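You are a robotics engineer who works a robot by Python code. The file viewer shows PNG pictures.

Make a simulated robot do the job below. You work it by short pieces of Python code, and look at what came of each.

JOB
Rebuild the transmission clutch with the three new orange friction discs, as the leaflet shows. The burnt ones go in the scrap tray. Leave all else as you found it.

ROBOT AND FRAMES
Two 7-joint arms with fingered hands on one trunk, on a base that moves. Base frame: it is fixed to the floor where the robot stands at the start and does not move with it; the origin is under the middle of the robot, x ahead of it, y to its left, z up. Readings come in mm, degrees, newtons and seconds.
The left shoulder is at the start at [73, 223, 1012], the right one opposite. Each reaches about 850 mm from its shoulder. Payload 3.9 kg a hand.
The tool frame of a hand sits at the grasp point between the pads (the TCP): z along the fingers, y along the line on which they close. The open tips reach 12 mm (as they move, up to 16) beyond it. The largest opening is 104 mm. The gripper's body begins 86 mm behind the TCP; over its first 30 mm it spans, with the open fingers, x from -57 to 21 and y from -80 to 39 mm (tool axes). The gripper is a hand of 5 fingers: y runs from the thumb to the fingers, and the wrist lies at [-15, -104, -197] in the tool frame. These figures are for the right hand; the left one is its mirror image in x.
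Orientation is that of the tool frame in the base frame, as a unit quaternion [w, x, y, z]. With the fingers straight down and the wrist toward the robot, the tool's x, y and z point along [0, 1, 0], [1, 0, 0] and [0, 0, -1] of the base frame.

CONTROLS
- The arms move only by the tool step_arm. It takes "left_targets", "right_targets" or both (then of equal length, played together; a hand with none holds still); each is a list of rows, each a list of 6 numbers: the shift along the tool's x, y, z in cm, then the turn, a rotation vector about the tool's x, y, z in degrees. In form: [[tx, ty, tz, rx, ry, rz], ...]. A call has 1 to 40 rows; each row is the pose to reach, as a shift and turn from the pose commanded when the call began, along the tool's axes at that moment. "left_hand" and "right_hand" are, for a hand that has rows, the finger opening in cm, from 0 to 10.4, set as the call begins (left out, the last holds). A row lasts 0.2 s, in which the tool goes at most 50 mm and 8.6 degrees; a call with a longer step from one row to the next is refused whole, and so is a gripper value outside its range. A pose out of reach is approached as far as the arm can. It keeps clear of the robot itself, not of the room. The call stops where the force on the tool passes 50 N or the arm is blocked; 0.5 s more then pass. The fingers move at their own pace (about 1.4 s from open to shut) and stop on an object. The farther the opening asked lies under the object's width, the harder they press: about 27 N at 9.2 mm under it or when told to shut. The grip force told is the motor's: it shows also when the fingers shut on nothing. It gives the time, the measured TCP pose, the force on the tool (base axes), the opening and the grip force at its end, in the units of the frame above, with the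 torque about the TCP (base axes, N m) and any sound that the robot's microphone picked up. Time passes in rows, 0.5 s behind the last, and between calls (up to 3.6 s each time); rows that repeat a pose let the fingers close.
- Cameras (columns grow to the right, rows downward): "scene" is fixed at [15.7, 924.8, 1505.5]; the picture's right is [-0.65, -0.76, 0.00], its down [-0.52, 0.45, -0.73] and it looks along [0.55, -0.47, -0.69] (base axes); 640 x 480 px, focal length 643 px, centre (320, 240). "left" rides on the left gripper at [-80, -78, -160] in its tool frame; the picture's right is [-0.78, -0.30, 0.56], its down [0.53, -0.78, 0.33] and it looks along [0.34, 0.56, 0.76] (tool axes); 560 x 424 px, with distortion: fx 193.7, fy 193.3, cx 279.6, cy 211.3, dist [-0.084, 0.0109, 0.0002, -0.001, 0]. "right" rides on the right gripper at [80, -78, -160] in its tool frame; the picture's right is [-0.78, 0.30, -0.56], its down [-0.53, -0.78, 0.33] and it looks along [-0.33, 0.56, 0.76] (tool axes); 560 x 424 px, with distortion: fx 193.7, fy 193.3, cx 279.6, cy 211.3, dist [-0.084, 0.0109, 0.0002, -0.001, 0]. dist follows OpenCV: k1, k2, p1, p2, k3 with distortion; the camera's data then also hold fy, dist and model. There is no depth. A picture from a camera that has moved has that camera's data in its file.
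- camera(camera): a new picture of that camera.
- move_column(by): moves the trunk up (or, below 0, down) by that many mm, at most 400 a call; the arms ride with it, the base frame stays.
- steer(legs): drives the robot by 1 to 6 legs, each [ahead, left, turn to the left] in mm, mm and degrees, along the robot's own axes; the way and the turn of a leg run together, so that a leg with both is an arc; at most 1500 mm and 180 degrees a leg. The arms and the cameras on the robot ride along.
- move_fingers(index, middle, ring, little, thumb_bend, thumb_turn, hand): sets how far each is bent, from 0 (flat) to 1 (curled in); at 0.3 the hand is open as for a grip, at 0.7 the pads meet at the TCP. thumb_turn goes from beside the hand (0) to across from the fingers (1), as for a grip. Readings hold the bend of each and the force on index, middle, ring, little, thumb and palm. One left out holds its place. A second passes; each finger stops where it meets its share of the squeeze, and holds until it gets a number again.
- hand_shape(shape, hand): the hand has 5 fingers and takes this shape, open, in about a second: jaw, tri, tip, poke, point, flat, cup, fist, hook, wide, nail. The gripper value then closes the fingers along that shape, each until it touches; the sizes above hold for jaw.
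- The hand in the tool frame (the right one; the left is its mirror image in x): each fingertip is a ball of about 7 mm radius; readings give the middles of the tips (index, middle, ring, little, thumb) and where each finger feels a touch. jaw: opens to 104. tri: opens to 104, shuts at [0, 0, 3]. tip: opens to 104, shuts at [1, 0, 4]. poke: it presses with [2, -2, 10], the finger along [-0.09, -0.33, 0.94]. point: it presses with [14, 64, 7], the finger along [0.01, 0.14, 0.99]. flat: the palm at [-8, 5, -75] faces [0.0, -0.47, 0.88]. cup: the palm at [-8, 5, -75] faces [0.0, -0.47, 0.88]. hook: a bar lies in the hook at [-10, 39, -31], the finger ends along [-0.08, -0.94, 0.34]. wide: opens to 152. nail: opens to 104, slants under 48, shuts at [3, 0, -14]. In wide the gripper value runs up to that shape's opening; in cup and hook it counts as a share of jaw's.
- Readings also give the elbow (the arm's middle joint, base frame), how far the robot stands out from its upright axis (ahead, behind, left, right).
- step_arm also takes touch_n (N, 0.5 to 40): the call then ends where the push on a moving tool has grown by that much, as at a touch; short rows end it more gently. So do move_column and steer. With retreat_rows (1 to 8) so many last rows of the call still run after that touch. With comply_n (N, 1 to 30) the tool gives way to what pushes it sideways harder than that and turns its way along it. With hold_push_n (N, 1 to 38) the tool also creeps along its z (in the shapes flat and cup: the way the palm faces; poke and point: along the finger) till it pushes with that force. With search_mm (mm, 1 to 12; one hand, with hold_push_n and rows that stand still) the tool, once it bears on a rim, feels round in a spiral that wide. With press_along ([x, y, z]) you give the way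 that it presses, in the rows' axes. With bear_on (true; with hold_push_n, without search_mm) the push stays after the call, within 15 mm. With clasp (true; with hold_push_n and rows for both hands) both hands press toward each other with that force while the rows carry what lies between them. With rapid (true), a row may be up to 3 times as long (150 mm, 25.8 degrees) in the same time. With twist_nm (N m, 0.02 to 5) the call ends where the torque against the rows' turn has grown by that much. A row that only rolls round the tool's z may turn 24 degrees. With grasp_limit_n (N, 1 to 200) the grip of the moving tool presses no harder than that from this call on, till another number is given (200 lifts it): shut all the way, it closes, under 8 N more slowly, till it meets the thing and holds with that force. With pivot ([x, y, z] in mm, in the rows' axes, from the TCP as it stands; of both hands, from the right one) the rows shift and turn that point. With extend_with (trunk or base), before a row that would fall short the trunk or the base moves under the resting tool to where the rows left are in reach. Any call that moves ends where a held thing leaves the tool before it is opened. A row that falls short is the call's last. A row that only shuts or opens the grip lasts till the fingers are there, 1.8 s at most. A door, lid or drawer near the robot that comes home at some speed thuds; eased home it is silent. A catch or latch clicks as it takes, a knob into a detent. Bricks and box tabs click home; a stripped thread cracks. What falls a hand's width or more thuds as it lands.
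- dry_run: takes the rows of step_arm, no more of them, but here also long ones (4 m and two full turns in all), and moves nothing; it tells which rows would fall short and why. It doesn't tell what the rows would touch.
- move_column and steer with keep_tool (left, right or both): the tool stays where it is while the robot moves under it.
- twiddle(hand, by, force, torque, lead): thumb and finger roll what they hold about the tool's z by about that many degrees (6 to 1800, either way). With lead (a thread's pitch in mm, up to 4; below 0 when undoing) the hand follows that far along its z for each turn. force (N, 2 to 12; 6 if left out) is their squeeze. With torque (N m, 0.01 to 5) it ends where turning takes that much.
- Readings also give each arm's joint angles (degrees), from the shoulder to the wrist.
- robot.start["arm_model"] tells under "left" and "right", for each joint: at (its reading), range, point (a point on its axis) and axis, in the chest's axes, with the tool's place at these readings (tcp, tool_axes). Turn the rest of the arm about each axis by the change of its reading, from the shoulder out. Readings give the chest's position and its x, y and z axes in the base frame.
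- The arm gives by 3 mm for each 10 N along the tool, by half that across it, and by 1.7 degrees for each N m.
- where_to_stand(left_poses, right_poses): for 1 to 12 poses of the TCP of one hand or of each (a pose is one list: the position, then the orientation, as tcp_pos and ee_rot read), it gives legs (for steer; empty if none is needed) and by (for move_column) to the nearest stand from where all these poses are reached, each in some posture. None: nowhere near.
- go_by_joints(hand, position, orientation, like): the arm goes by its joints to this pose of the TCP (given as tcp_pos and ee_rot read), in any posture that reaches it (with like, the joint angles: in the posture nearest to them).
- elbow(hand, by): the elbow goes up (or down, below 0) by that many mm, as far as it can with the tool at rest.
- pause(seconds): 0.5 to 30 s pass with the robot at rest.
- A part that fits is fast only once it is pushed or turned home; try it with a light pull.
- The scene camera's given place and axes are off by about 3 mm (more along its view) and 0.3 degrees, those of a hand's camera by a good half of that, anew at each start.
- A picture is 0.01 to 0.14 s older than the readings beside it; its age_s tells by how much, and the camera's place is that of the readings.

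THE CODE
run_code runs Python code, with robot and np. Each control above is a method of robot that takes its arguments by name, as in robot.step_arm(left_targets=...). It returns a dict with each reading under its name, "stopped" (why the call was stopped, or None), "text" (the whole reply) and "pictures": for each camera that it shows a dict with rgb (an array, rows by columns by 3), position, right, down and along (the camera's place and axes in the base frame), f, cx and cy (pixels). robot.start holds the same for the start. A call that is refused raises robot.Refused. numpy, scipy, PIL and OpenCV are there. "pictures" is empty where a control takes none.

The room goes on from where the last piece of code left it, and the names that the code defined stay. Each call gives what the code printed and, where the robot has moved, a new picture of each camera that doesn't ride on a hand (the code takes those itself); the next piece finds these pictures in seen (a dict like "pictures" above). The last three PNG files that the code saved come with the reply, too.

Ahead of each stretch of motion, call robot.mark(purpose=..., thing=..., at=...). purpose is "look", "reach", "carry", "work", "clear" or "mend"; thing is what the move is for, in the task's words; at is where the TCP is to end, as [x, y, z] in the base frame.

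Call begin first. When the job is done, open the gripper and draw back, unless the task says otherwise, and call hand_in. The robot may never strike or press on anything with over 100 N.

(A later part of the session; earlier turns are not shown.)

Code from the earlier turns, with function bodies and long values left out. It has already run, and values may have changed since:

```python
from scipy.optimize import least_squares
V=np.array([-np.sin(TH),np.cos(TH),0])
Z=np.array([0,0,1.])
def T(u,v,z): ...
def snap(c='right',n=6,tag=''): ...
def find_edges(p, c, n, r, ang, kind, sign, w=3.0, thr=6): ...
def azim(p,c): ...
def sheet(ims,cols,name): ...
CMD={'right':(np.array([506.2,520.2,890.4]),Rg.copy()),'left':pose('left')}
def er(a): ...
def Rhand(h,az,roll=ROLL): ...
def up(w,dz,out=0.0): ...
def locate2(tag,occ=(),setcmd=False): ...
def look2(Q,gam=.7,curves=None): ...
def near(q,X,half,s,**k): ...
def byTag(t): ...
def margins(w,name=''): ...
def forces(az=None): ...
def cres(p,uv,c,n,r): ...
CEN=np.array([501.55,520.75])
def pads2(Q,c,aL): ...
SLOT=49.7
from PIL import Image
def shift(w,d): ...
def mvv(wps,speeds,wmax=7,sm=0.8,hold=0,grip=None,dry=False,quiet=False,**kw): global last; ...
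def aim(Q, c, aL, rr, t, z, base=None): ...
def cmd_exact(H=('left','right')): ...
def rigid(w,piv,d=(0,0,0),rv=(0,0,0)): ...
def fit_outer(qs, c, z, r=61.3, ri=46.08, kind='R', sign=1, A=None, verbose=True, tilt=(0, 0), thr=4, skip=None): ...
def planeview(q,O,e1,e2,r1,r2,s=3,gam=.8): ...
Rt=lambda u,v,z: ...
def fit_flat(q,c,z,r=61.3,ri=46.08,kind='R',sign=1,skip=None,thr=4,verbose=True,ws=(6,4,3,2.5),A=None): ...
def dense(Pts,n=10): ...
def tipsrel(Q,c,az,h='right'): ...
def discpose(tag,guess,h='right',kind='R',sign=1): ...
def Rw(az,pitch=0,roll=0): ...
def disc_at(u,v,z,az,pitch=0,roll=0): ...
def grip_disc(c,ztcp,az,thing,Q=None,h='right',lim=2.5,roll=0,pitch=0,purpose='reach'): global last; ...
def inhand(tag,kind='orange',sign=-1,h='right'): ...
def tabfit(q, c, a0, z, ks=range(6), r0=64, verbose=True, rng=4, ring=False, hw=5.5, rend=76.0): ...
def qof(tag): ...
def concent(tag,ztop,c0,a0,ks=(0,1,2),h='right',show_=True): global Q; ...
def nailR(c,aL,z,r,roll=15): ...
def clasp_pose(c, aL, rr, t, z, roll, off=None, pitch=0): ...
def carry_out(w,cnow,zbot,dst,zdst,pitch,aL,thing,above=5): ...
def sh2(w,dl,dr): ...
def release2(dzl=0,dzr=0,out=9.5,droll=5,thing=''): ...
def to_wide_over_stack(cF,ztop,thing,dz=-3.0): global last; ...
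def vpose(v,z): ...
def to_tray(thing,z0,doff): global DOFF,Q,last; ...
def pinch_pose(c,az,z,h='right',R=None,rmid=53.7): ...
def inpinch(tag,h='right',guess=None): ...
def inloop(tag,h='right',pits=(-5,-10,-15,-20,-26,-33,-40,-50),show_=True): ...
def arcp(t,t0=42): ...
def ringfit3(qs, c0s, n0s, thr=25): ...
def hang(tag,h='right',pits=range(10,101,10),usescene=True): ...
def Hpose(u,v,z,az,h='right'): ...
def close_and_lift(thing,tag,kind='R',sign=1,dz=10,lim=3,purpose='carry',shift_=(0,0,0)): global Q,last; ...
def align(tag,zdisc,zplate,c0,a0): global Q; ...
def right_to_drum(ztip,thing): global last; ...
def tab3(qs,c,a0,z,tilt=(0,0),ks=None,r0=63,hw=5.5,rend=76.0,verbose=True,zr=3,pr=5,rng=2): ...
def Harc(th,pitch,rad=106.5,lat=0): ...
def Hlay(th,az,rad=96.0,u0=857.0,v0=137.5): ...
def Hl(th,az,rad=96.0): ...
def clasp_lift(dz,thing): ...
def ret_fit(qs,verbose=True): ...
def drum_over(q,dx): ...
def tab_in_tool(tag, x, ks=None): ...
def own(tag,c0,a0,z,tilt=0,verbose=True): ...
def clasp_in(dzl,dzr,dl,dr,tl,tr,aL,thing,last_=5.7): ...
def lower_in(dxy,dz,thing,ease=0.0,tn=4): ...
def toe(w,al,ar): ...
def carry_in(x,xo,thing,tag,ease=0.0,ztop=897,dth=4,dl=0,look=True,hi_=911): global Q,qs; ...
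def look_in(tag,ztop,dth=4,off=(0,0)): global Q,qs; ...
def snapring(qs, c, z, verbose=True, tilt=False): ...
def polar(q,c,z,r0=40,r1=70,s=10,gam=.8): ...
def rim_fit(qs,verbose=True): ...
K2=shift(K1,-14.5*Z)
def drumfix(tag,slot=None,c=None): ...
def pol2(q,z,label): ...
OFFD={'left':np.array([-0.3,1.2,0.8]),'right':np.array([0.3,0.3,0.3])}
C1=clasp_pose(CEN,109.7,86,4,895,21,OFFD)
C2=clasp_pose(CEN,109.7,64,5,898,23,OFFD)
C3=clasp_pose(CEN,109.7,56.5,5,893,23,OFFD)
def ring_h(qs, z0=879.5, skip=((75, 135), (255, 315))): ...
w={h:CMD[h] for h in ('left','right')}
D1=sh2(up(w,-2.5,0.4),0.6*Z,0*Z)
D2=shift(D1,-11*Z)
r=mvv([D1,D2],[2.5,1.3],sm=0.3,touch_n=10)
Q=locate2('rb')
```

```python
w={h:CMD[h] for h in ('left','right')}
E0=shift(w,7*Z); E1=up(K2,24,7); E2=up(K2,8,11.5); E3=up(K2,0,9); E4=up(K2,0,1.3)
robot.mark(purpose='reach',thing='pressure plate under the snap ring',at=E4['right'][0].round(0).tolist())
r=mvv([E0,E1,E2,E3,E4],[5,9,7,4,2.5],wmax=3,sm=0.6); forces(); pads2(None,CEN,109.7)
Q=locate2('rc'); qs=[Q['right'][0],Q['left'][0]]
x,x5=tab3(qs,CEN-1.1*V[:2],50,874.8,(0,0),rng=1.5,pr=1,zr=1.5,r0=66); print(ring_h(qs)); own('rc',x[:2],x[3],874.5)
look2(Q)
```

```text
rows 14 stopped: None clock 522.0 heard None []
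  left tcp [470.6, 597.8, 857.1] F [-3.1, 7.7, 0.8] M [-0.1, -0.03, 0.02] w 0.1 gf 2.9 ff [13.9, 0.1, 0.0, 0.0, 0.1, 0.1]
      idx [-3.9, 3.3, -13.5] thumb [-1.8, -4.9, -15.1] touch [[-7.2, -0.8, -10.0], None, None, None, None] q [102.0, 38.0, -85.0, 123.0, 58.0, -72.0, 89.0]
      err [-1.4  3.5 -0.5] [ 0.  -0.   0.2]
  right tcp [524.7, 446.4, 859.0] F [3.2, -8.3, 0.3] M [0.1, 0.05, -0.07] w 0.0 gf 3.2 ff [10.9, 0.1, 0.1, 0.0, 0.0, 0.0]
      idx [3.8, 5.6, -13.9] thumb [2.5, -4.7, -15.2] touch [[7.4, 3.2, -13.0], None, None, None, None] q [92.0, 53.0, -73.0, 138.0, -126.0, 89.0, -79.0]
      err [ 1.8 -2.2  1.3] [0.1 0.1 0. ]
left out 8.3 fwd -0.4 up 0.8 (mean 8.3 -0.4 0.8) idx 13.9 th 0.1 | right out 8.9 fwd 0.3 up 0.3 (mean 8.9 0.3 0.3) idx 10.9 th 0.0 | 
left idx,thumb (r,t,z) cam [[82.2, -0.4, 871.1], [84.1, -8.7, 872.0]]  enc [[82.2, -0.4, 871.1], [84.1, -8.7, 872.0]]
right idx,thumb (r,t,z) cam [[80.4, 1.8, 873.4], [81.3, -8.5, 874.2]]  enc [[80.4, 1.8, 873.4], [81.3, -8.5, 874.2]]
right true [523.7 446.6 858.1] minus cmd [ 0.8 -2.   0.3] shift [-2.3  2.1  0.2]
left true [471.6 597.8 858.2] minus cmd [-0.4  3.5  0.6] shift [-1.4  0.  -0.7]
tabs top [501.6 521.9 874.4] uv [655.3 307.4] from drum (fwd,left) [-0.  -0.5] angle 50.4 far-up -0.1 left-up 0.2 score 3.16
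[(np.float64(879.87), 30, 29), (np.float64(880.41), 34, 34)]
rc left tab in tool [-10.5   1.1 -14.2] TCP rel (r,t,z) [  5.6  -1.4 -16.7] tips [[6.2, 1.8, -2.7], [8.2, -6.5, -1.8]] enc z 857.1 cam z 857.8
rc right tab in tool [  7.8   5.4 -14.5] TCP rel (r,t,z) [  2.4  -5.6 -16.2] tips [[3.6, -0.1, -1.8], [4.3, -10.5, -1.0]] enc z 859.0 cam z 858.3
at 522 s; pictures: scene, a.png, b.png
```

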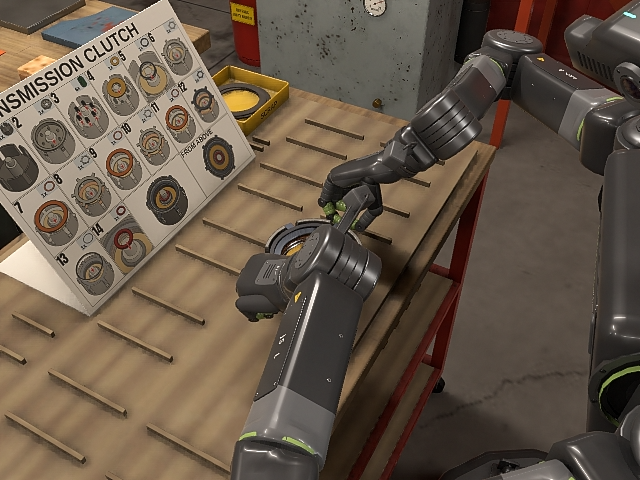

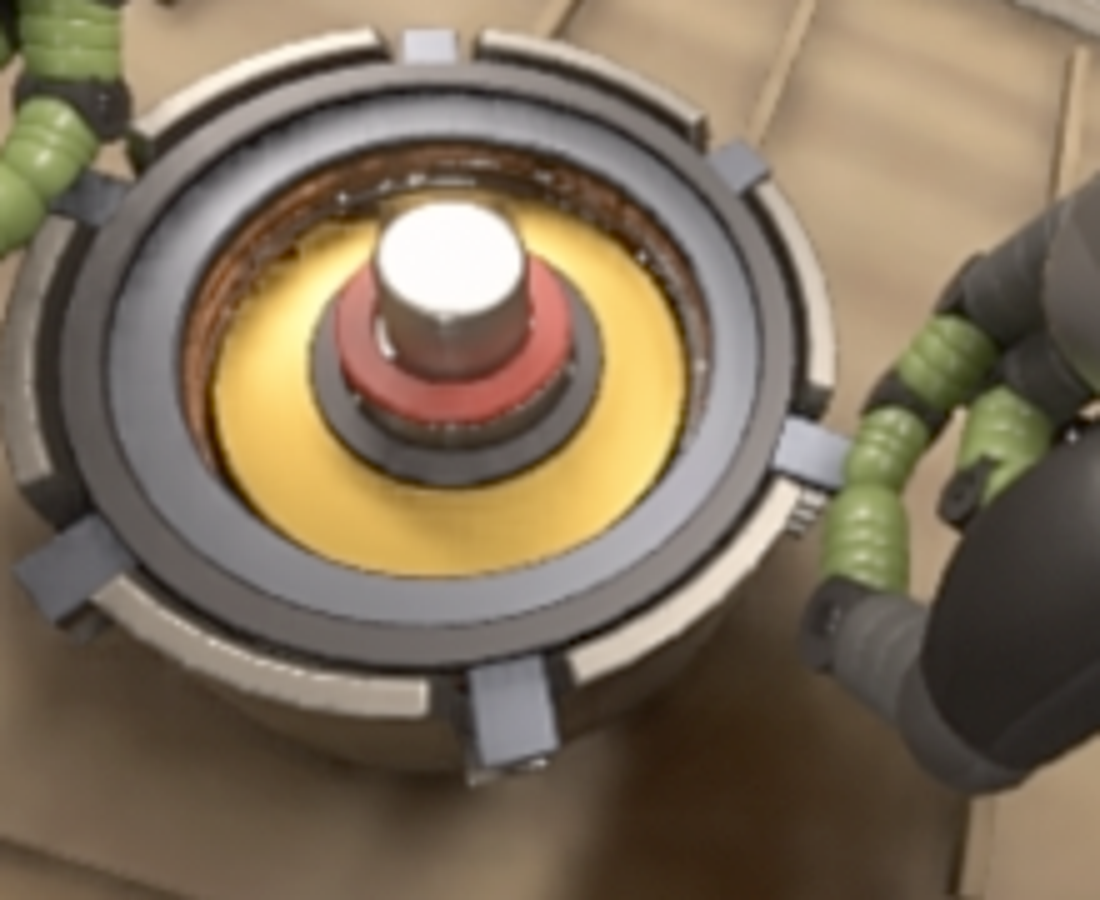

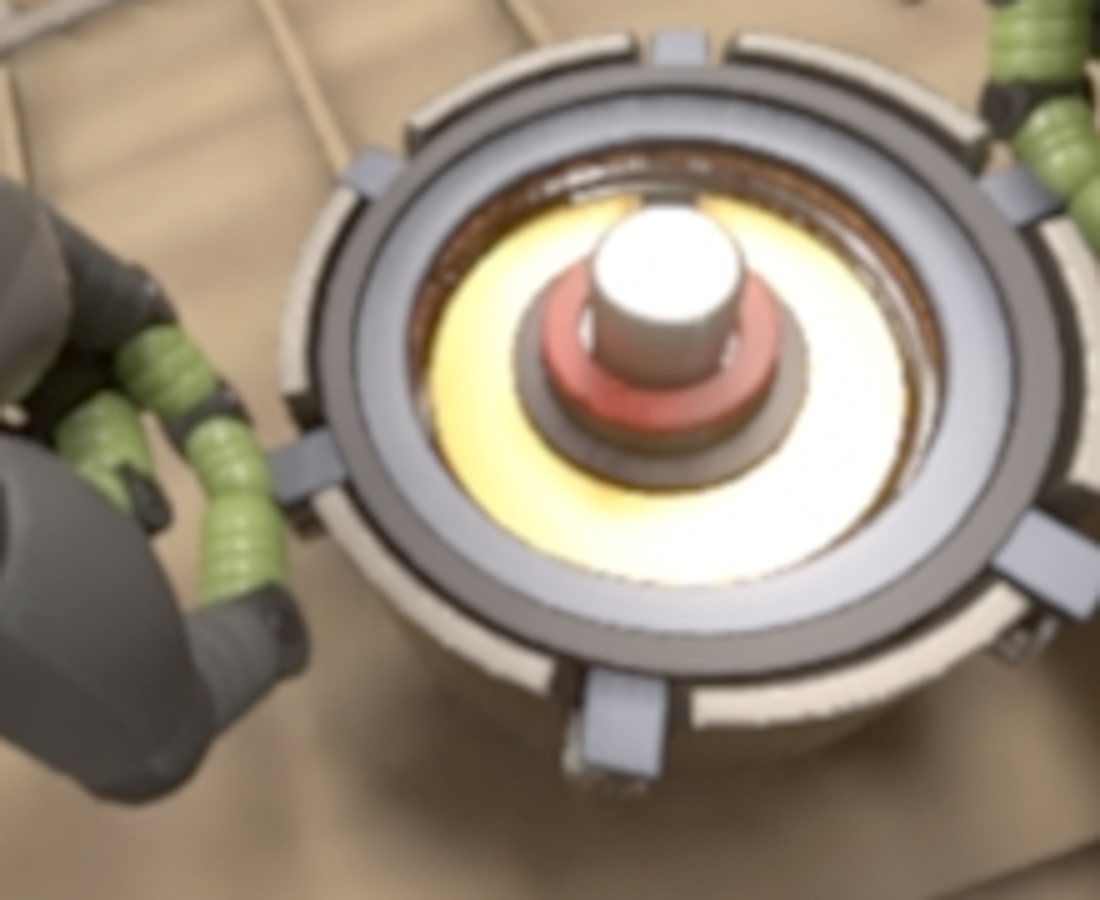

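```python
w={h:CMD[h] for h in ('left','right')}; Wseat=w
robot.mark(purpose='work',thing='snap ring',at=(w['right'][0]+5*Z).round(0).tolist())
r=mvv([shift(w,2.5*Z),shift(w,6.5*Z)],[0.9,0.45],sm=0.3,touch_n=3.2); forces()
if r['stopped']: CMD.update(cmd_exact())
print('lifted cmd',CMD['left'][0][2]-w['left'][0][2],CMD['right'][0][2]-w['right'][0][2])
Q=locate2('rd'); qs=[Q['right'][0],Q['left'][0]]
x,x5=tab3(qs,x[:2],50.4,876.5,(0,0),rng=1.5,pr=2,zr=2.5,r0=66); print(ring_h(qs))
look2(Q)
```

```text
rows 13 stopped: stopped in row 7 (right hand): the force on the tool changed by as much as was asked; the commanded pose now lies on the row's line, as far along as the tool got clock 523.9 heard None []
  left tcp [470.2, 599.2, 859.1] F [-0.4, 3.2, 0.7] M [-0.06, -0.04, 0.03] w 0.1 gf 3.3 ff [8.3, 0.0, 0.0, 0.0, 0.0, 0.0]
      idx [-3.9, 3.3, -13.5] thumb [-1.8, -4.9, -15.1] touch [[-5.5, -0.7, -10.3], None, None, None, None] q [102.0, 38.0, -85.0, 123.0, 59.0, -72.0, 89.0]
      err [-1.8  4.9 -0. ] [0.  0.1 0.4]
  right tcp [524.6, 445.9, 858.6] F [-0.2, -4.2, -1.6] M [0.01, 0.0, -0.05] w 0.0 gf 3.2 ff [6.8, 0.0, 0.0, 0.0, 0.1, 0.1]
      idx [3.8, 5.6, -13.9] thumb [2.5, -4.7, -15.2] touch [[7.2, 2.9, -10.8], None, None, None, None] q [93.0, 53.0, -73.0, 138.0, -126.0, 90.0, -78.0]
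      err [ 1.7 -2.7  0.1] [ 0.1  0.5 -0.3]
left out 3.2 fwd 0.7 up 0.7 (mean 3.2 0.7 0.7) idx 8.3 th 0.0 | right out 3.9 fwd -1.6 up -1.6 (mean 3.9 -1.6 -1.6) idx 6.8 th 0.1 | 
lifted cmd 1.9454311332373209 1.3263328326744386
right true [523.2 447.2 859. ] minus cmd [ 0.  -1.1 -0.1] shift [-0.9  2.1  0.6]
left true [471.4 599.1 859.1] minus cmd [ 0.4  1.1 -0.4] shift [-0.6 -0.1 -0.1]
tabs top [501.5 523.1 874.5] uv [655.7 308.6] from drum (fwd,left) [0.3 0.8] angle 50.3 far-up -0.2 left-up 0.1 score 3.20
[(np.float64(879.79), 30, 29), (np.float64(880.41), 34, 34)]
at 527 s; pictures: scene, a.png, b.png
```

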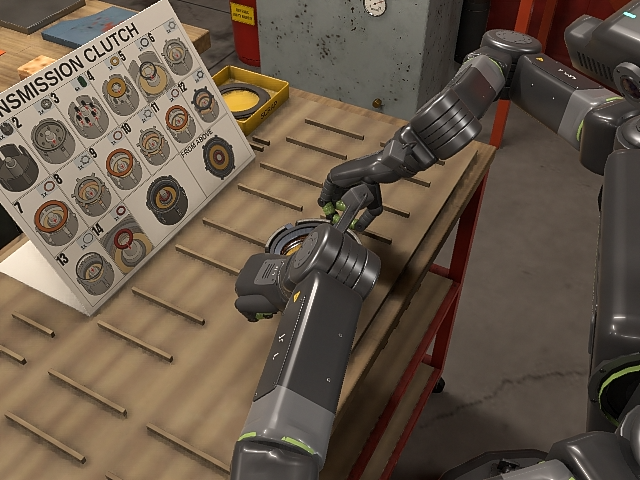

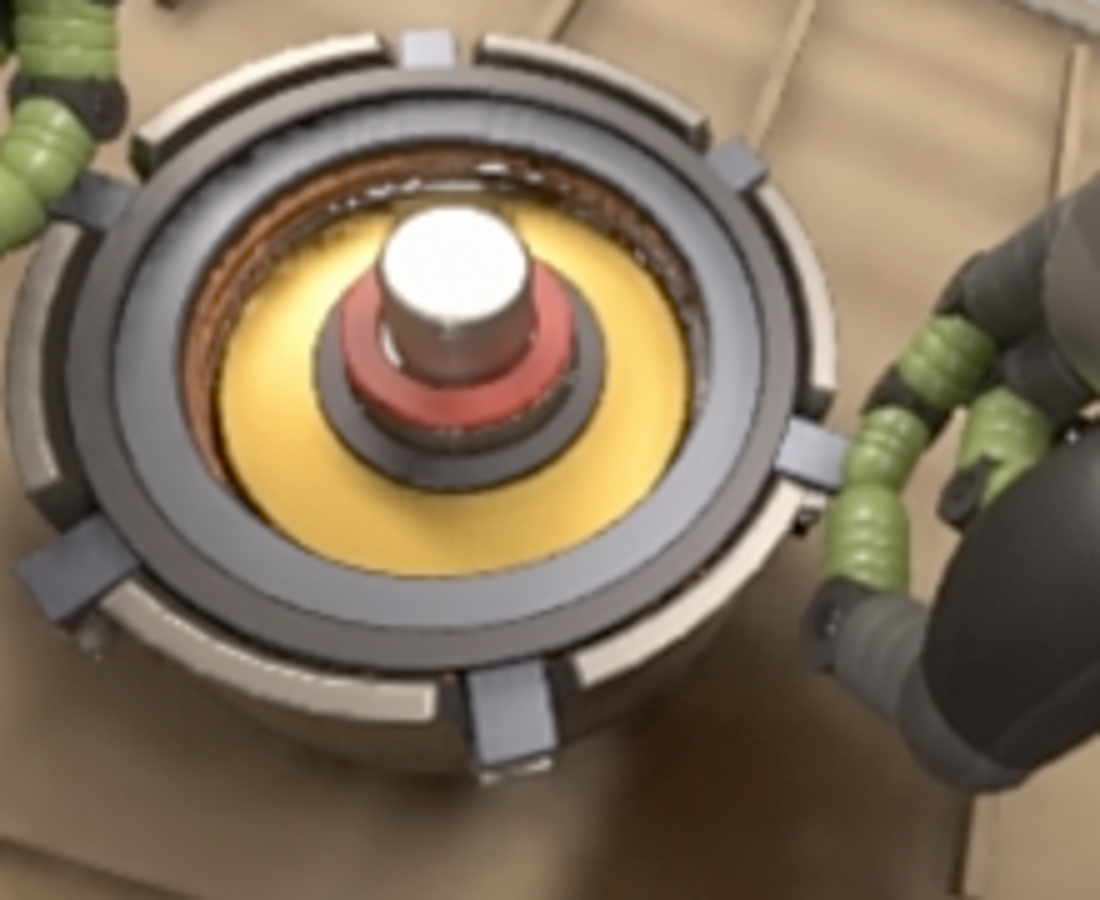

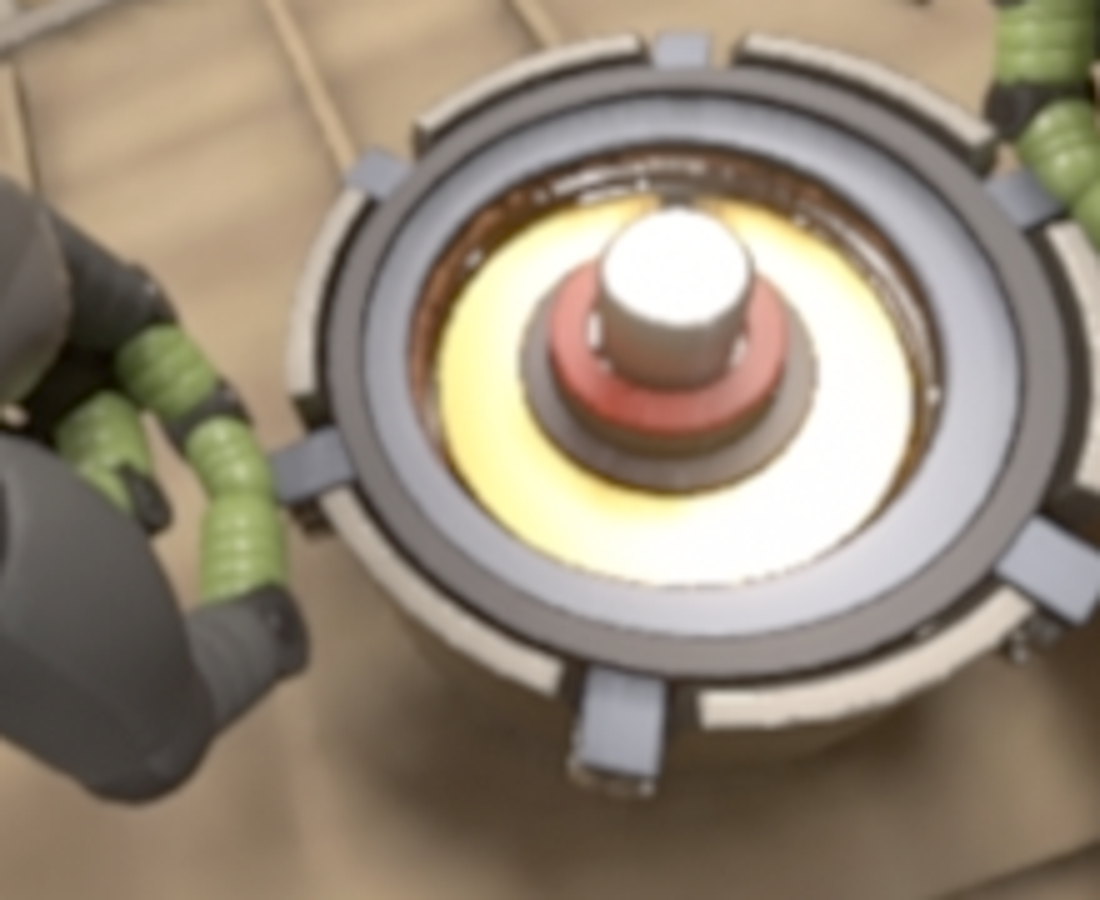

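```python
print({h:(CMD[h][0]-Wseat[h][0]).round(1) for h in CMD})
r=mvv([shift(Wseat,1.2*Z),shift(Wseat,3.7*Z)],[1.5,1.0],sm=0.3,hold=2); forces()
Q=locate2('re'); qs=[Q['right'][0],Q['left'][0]]
x,x5=tab3(qs,x[:2],50.4,876.5,(0,0),rng=1.5,pr=2,zr=2.5,r0=66); print(ring_h(qs))
```

```text
{'right': array([ 0.3, -0.3,  1.3]), 'left': array([-1. ,  3.6,  1.9])}
rows 8 stopped: None clock 530.3 heard None []
  left tcp [470.5, 597.4, 860.7] F [-3.75, 9.52, -1.49] M [-0.09, -0.04, -0.02] w 0.1 gf 2.6 ff [14.8, 0.0, 0.1, 0.1, 0.1, 0.0]
      idx [-3.9, 3.3, -13.5] thumb [-1.8, -4.9, -15.1] touch [[-7.2, -0.8, -9.3], None, None, None, None] q [103.0, 38.0, -85.0, 123.0, 59.0, -73.0, 89.0]
      err [-1.5  3.1 -0.6] [-0.   0.3  0.6]
  right tcp [523.8, 446.6, 860.3] F [3.76, -9.51, -2.51] M [0.12, 0.06, -0.07] w 0.0 gf 3.7 ff [13.8, 0.0, 0.0, 0.0, 0.0, 0.0]
      idx [3.8, 5.6, -13.9] thumb [2.5, -4.7, -15.2] touch [[6.7, 4.6, -11.0], None, None, None, None] q [93.0, 52.0, -73.0, 138.0, -126.0, 90.0, -78.0]
      err [ 0.9 -2.  -1.1] [-0.1  0.4 -0.7]
left out 9.6 fwd -0.7 up -2.0 (mean 10.2 -0.4 -1.5) idx 14.8 th 0.1 | right out 9.3 fwd 0.5 up -1.7 (mean 10.2 0.4 -2.5) idx 13.8 th 0.0 | 
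right true [523.3 446.9 860.3] minus cmd [ 0.4 -1.7 -1.1] shift [-0.7  1.9 -0. ]
left true [471.5 597.9 860. ] minus cmd [-0.5  3.6 -1.3] shift [-0.1 -0.5 -1.4]
tabs top [502.  522.2 875.3] uv [655.8 307.6] from drum (fwd,left) [ 0.5 -0.2] angle 50.5 far-up -0.4 left-up 0.1 score 3.20
[(np.float64(879.79), 30, 29), (np.float64(880.39), 34, 34)]
at 530 s; pictures: scene
```

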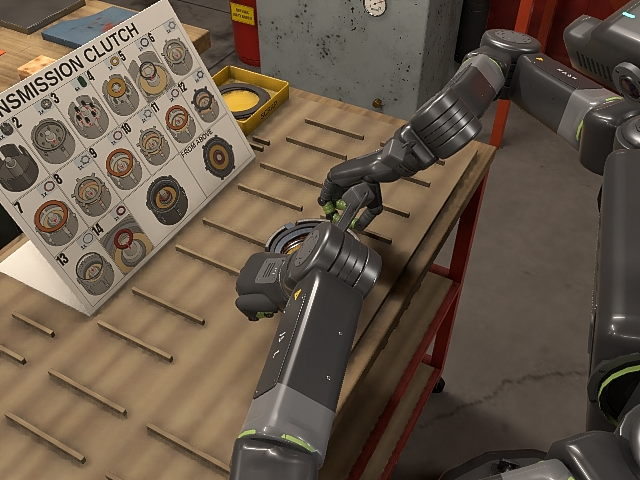

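```python
r=mvv([shift(Wseat,5.7*Z)],[0.8],sm=0.3,hold=2); forces()
Q=locate2('rf'); qs=[Q['right'][0],Q['left'][0]]
x,x5=tab3(qs,x[:2],50.4,876.8,(0,0),rng=1.5,pr=2,zr=2.5,r0=66); print(ring_h(qs))
```

```text
rows 6 stopped: None clock 531.6 heard None []
  left tcp [470.4, 597.4, 860.9] F [-3.01, 8.25, -2.72] M [-0.05, -0.05, 0.0] w 0.1 gf 2.5 ff [14.3, 0.0, 0.1, 0.0, 0.0, 0.0]
      idx [-3.9, 3.3, -13.5] thumb [-1.8, -4.9, -15.1] touch [[-6.8, -1.3, -8.9], None, None, None, None] q [103.0, 38.0, -85.0, 123.0, 59.0, -73.0, 89.0]
      err [-1.6  3.1 -2.4] [0.1 0.4 0.6]
  right tcp [523.4, 445.1, 861.5] F [2.24, -8.26, -4.05] M [0.09, 0.03, -0.07] w 0.0 gf 2.8 ff [13.3, 0.0, 0.0, 0.1, 0.1, 0.1]
      idx [3.6, 6.0, -12.6] thumb [2.0, -5.3, -16.5] touch [[8.2, 3.9, -10.2], None, None, None, None] q [93.0, 52.0, -73.0, 138.0, -126.0, 90.0, -78.0]
      err [ 0.5 -3.5 -1.9] [-0.3  0.  -0.2]
left out 8.7 fwd -0.3 up -3.2 (mean 8.8 -0.1 -2.7) idx 14.3 th 0.0 | right out 8.1 fwd 0.7 up -4.4 (mean 8.5 -0.6 -4.0) idx 13.3 th 0.1 | 
right true [523.  446.3 861.4] minus cmd [ 0.1 -2.3 -2. ] shift [-2.3  2.6  0.2]
left true [471.4 597.9 860.7] minus cmd [-0.5  3.6 -2.6] shift [-0.2 -0.4 -0.9]
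tabs top [502.1 522.2 875.5] uv [655.9 307.6] from drum (fwd,left) [ 0.6 -0.3] angle 50.5 far-up -0.2 left-up 0.4 score 3.17
[(np.float64(879.79), 30, 29), (np.float64(880.35), 34, 34)]
at 533 s; pictures: scene
```

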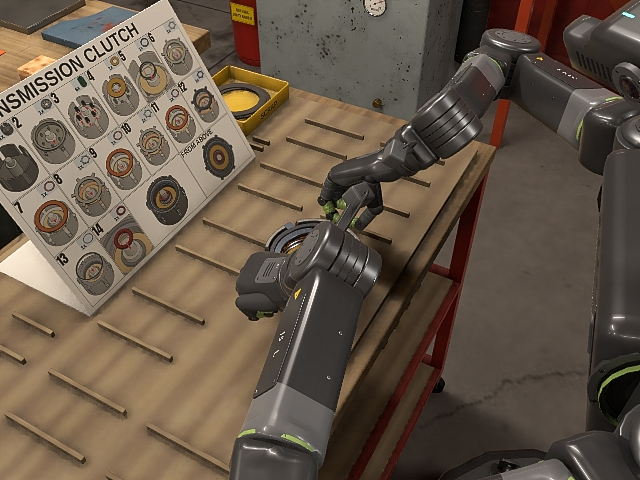

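```python
robot.mark(purpose='work',thing='pressure plate',at=(Wseat['right'][0]+Z).round(0).tolist())
r=mvv([shift(Wseat,1.2*Z)],[2],sm=0.3); forces()
r=release2(-0.8,-0.8,out=11,droll=4,thing='pressure plate')
Q=locate2('rg'); qs=[Q['right'][0],Q['left'][0]]
x,x5=tab3(qs,x[:2],50.4,874.5,(0,0),rng=1.5,pr=2,zr=2,r0=66); print(ring_h(qs))
look2(Q)
```

```text
rows 3 stopped: None clock 534.4 heard None []
  left tcp [469.9, 598.4, 859.8] F [-3.7, 10.3, -0.9] M [-0.07, -0.08, 0.0] w 0.1 gf 3.2 ff [15.0, 0.0, 0.0, 0.1, 0.0, 0.0]
      idx [-3.9, 3.3, -13.5] thumb [-1.8, -4.9, -15.1] touch [[-6.5, -0.8, -8.9], None, None, None, None] q [102.0, 38.0, -85.0, 123.0, 58.0, -73.0, 89.0]
      err [-2.1  4.1  1. ] [-0.   0.2  0.6]
  right tcp [525.0, 445.8, 857.8] F [2.6, -10.3, -0.7] M [0.17, 0.03, -0.07] w 0.0 gf 2.8 ff [12.0, 0.1, 0.0, 0.1, 3.6, 0.0]
      idx [4.1, 5.1, -13.2] thumb [2.0, -5.3, -16.5] touch [[6.7, 4.5, -12.2], None, None, None, [4.2, -0.2, -8.5]] q [93.0, 52.0, -73.0, 138.0, -126.0, 90.0, -78.0]
      err [ 2.1 -2.8 -1.1] [-0.1 -0.1 -0.3]
left out 10.9 fwd -0.1 up -0.9 (mean 10.9 -0.1 -0.9) idx 15.0 th 0.0 | right out 10.6 fwd -0.9 up -0.7 (mean 10.6 -0.9 -0.7) idx 12.0 th 3.6 | 
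rows 5 stopped: None clock 535.8 heard None []
  left tcp [467.9, 605.3, 856.8] F [-0.2, 0.1, 0.3] M [-0.01, -0.01, -0.03] w 0.1 gf 3.4 ff [0.1, 0.0, 0.0, 0.0, 0.0, 0.0]
      idx [-3.9, 3.3, -13.5] thumb [-1.8, -4.9, -15.1] touch None q [104.0, 38.0, -86.0, 123.0, 59.0, -75.0, 87.0]
      err [-0.1 -0.4 -1.1] [0.1 0.2 0.1]
  right tcp [527.1, 437.9, 858.3] F [0.6, -0.3, -0.2] M [0.01, 0.02, 0.02] w 0.0 gf 3.1 ff [0.0, 0.1, 0.0, 0.1, 0.1, 0.0]
      idx [3.7, 5.5, -13.9] thumb [2.0, -5.3, -16.5] touch None q [94.0, 52.0, -74.0, 137.0, -125.0, 93.0, -80.0]
      err [0.2 0.6 0.2] [ 0.1 -0.   0.1]
left out 0.2 fwd -0.2 up 0.3 (mean 0.2 -0.2 0.3) idx 0.1 th 0.0 | right out 0.5 fwd 0.5 up -0.2 (mean 0.5 0.5 -0.2) idx 0.0 th 0.1 | 
right true [525.8 438.4 859. ] minus cmd [-1.   1.1  0.9] shift [-2.5  1.2 -1.4]
left true [467.7 605.8 858.3] minus cmd [-0.3  0.2  0.3] shift [-0.6  0.2 -0.1]
tabs top [501.9 522.3 874.5] uv [655.8 307.8] from drum (fwd,left) [ 0.5 -0.1] angle 50.5 far-up -0.2 left-up -0.1 score 3.28
[(np.float64(879.87), 31, 29), (np.float64(880.32), 34, 34)]
at 536 s; pictures: scene, a.png, b.png
```

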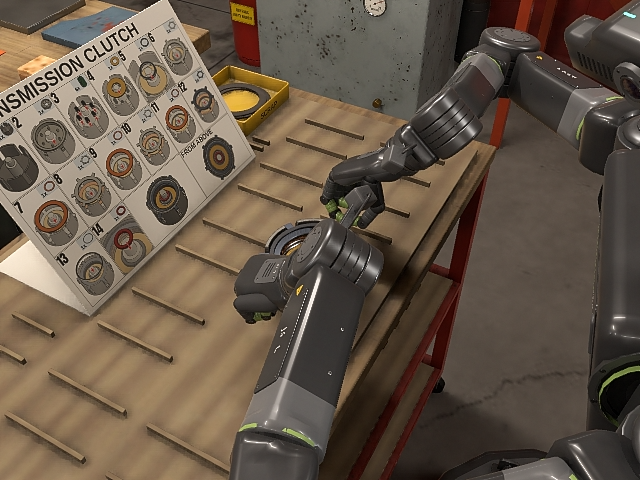

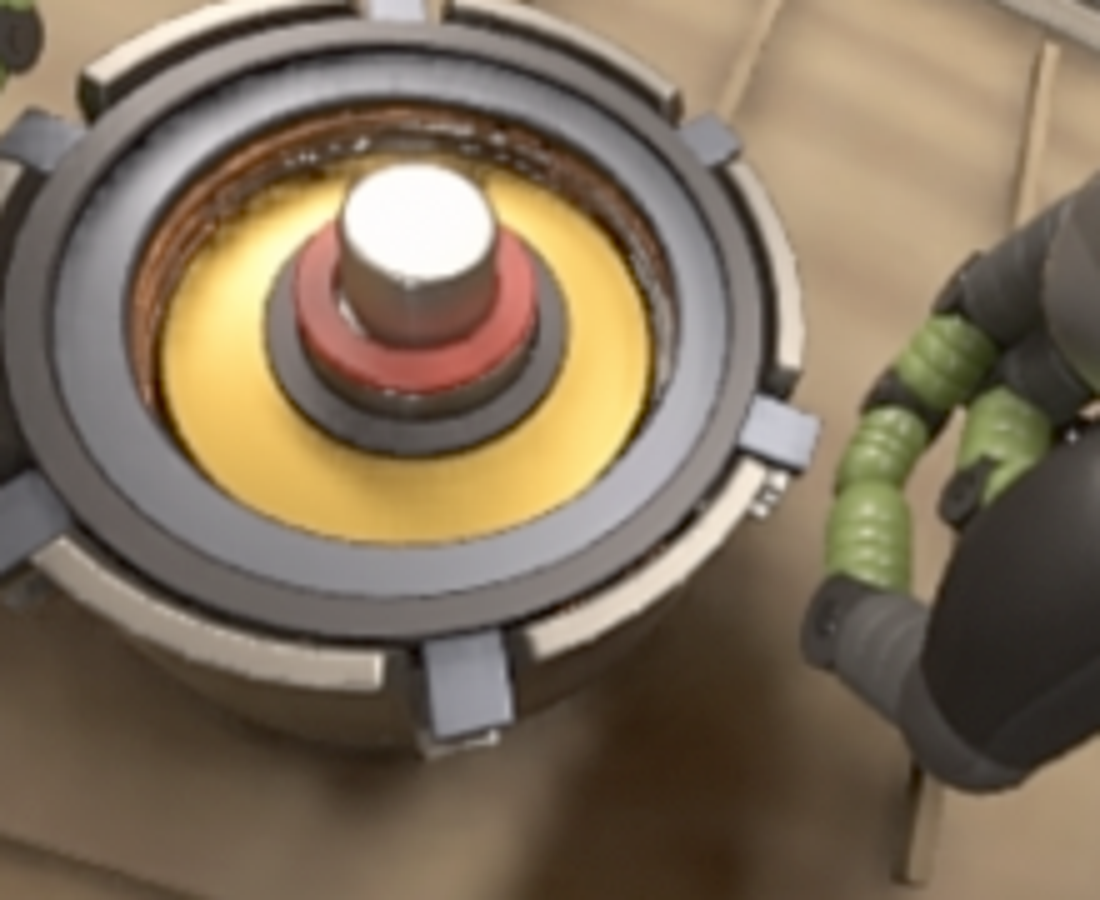

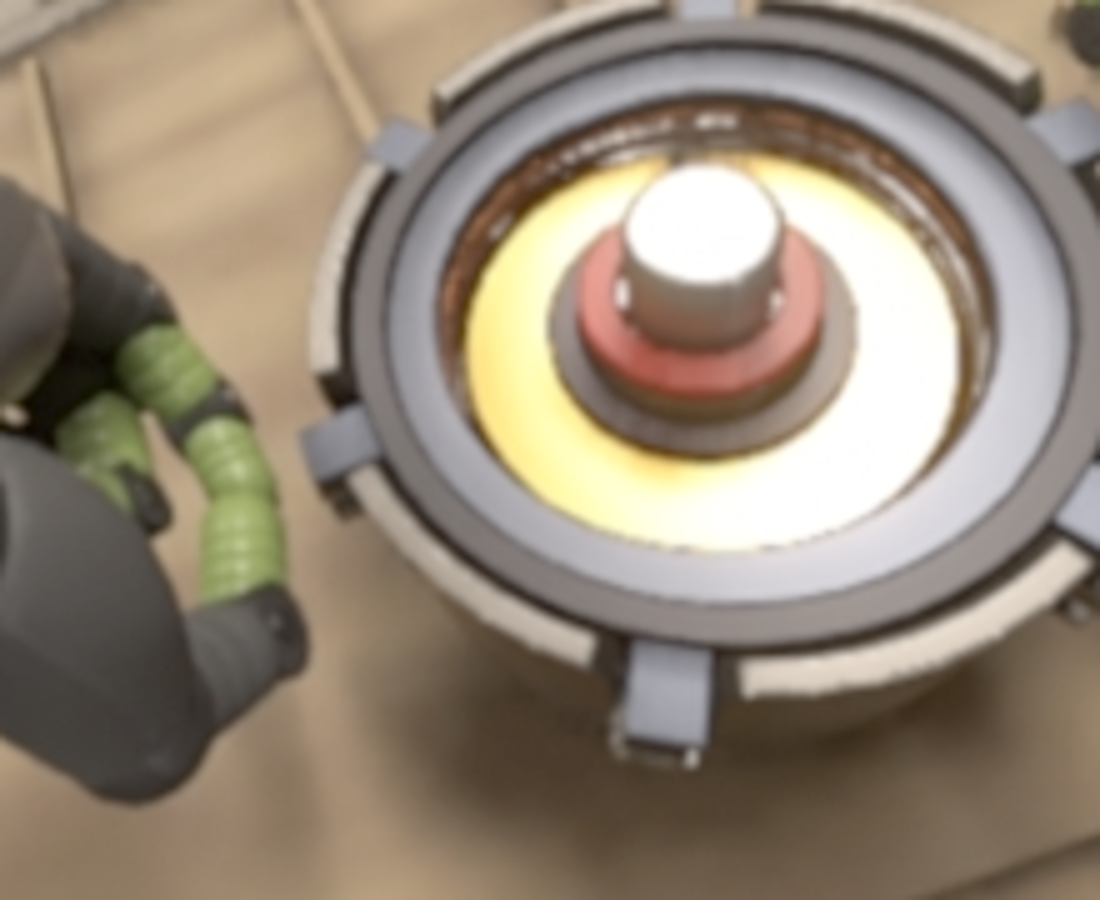

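```python
w={h:CMD[h] for h in ('left','right')}
F1=up(w,25,28); F2={'left':(T(730,655,935),Rhand('left',21,12)),'right':(T(700,60,945),Rhand('right',21,12))}
margins(F2)
robot.mark(purpose='clear',thing='rebuilt clutch',at=F2['right'][0].round(0).tolist())
r=mvv([F1,F2],[18,38],sm=1.2,grip=10.4,grasp_limit_n=200)
p=snap('scene',6,'final'); p0=byTag('S0')
Image.fromarray(np.asarray(p['rgb']).astype(np.uint8)).resize((1280,960),Image.LANCZOS).save('a.png')
sheet([near(qof(t),np.r_[CEN,860],60,5.5,gamma=.8) for t in ('S0','final')],2,'b.png')
Image.fromarray(np.asarray(p0['rgb']).astype(np.uint8)).resize((1280,960),Image.LANCZOS).save('c.png')
```

```text
l q[105, 59, -73, 92, 86, -71, 29] err 0.0 margin 44(j6) | r q[100, 77, -62, 123, -101, 82, -121] err 0.0 margin 21(j4)
rows 11 stopped: None clock 538.4 heard None []
  left tcp [444.9, 872.5, 933.8] F [-1.3, 0.2, 0.0] M [-0.02, 0.01, 0.04] w 91.6 gf 0.0 ff [0.0, 0.1, 0.1, 0.0, 0.1, 0.1]
      idx [0.9, 57.5, 2.0] thumb [0.0, -59.0, 0.3] touch None q [108.0, 59.0, -78.0, 93.0, 87.0, -68.0, 30.0]
      err [-1.9 -0.6 -1.2] [-0.3 -0.2  0.3]
  right tcp [633.5, 307.8, 946.3] F [0.4, -0.2, -0.2] M [-0.01, 0.01, -0.01] w 93.7 gf 0.1 ff [0.1, 0.0, 0.0, 0.1, 0.0, 0.0]
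      idx [0.4, 58.2, 1.6] thumb [0.2, -58.7, 2.9] touch None q [99.0, 77.0, -61.0, 122.0, -101.0, 82.0, -122.0]
      err [1.5 0.9 1.3] [ 0.1  0.  -0.2]
at 539 s; pictures: scene, a.png, b.png, c.png
```

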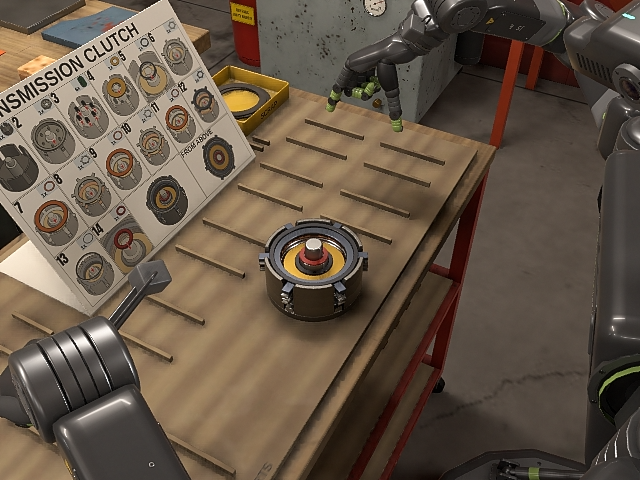

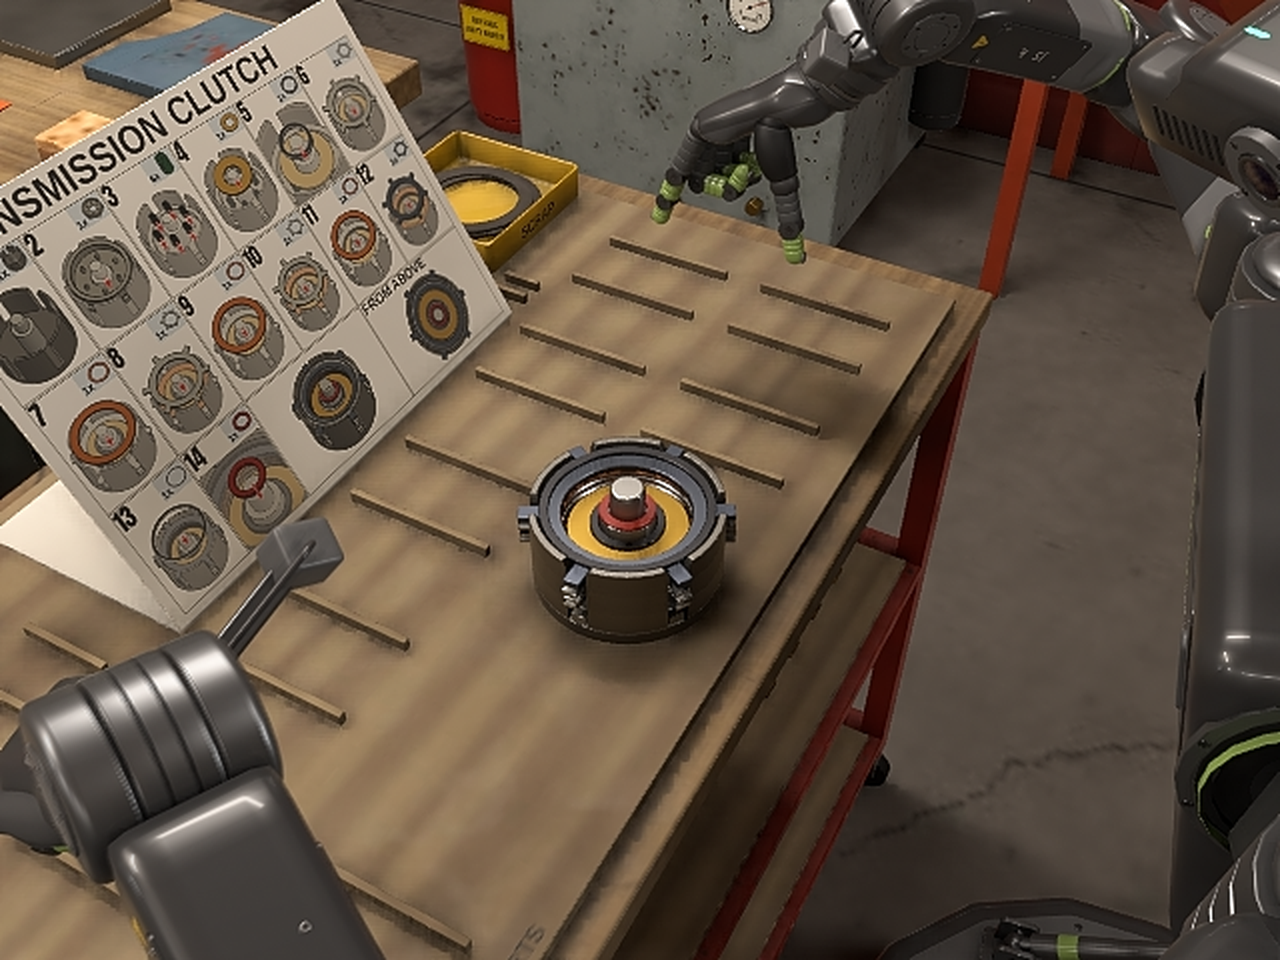

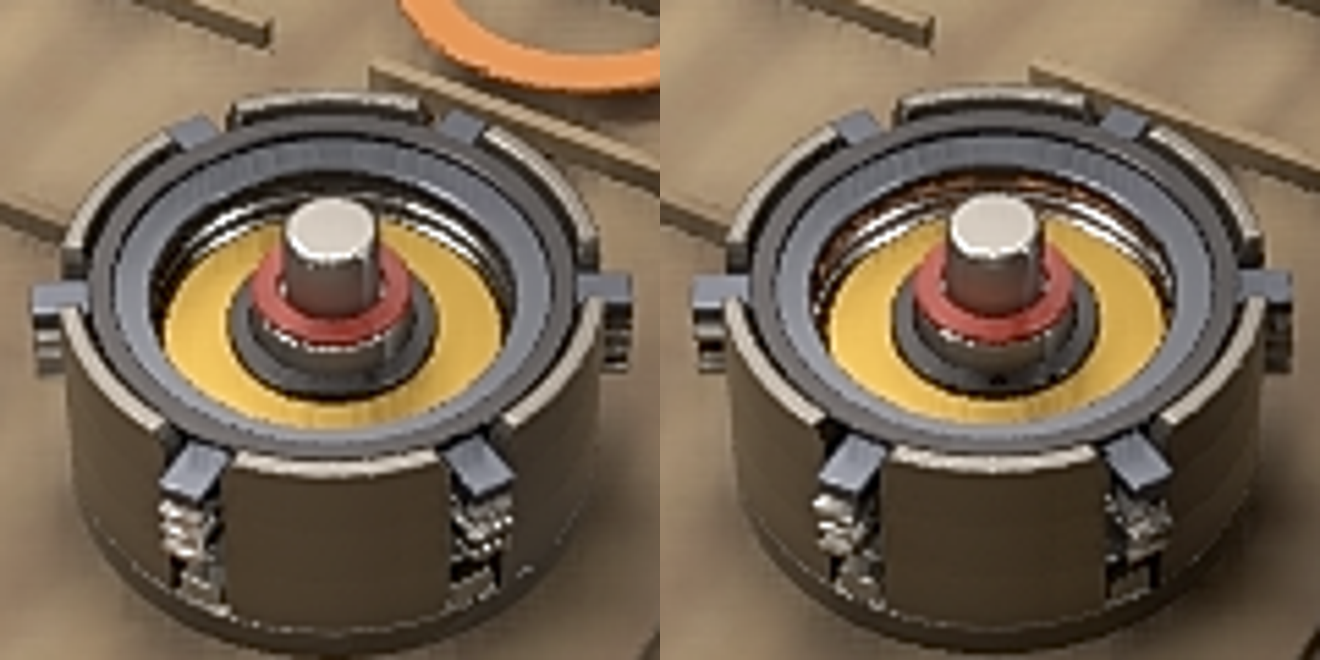

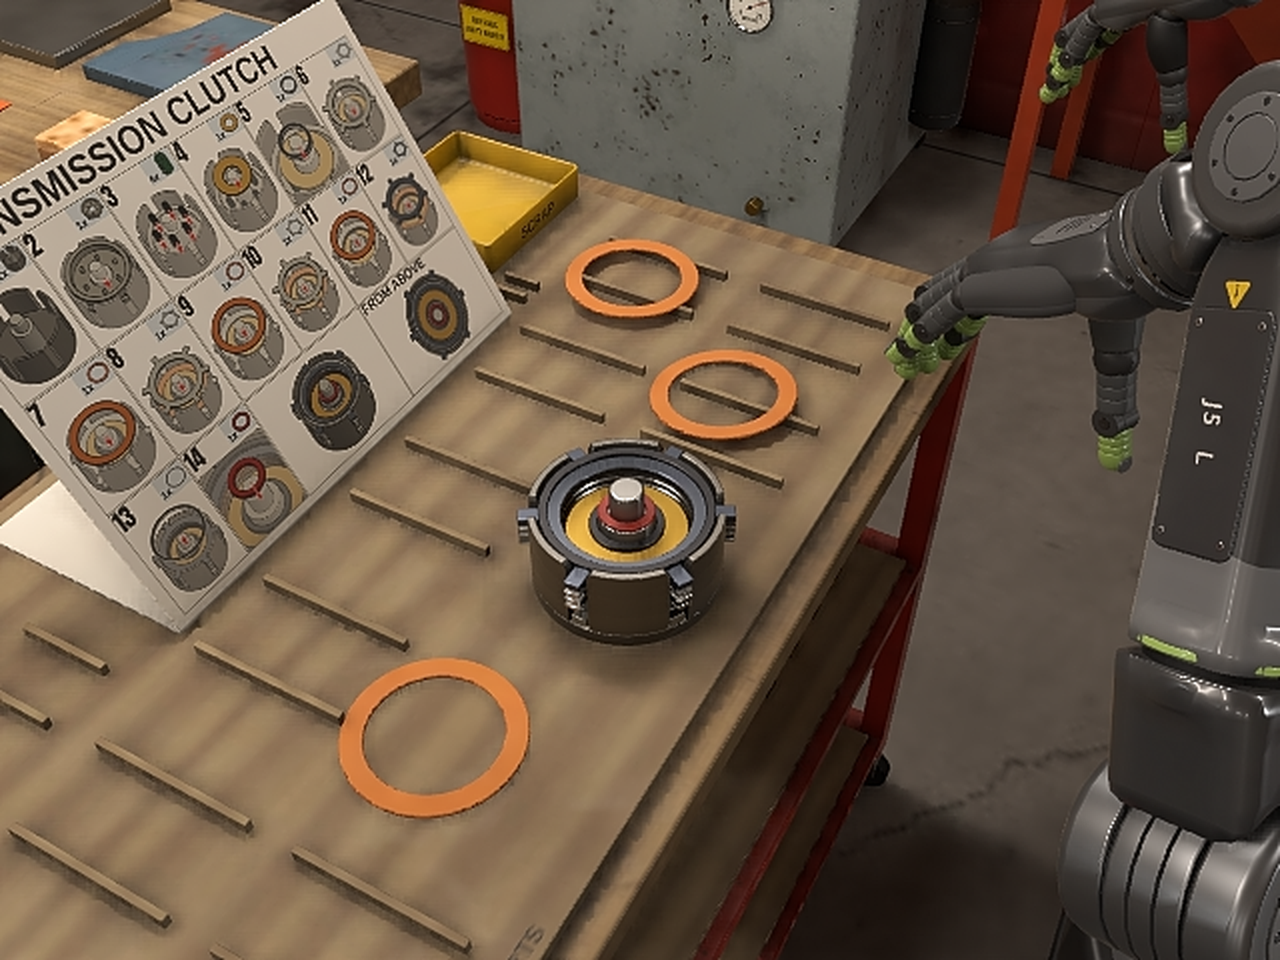

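Request:
hand_in()

```text
Handed in.
```

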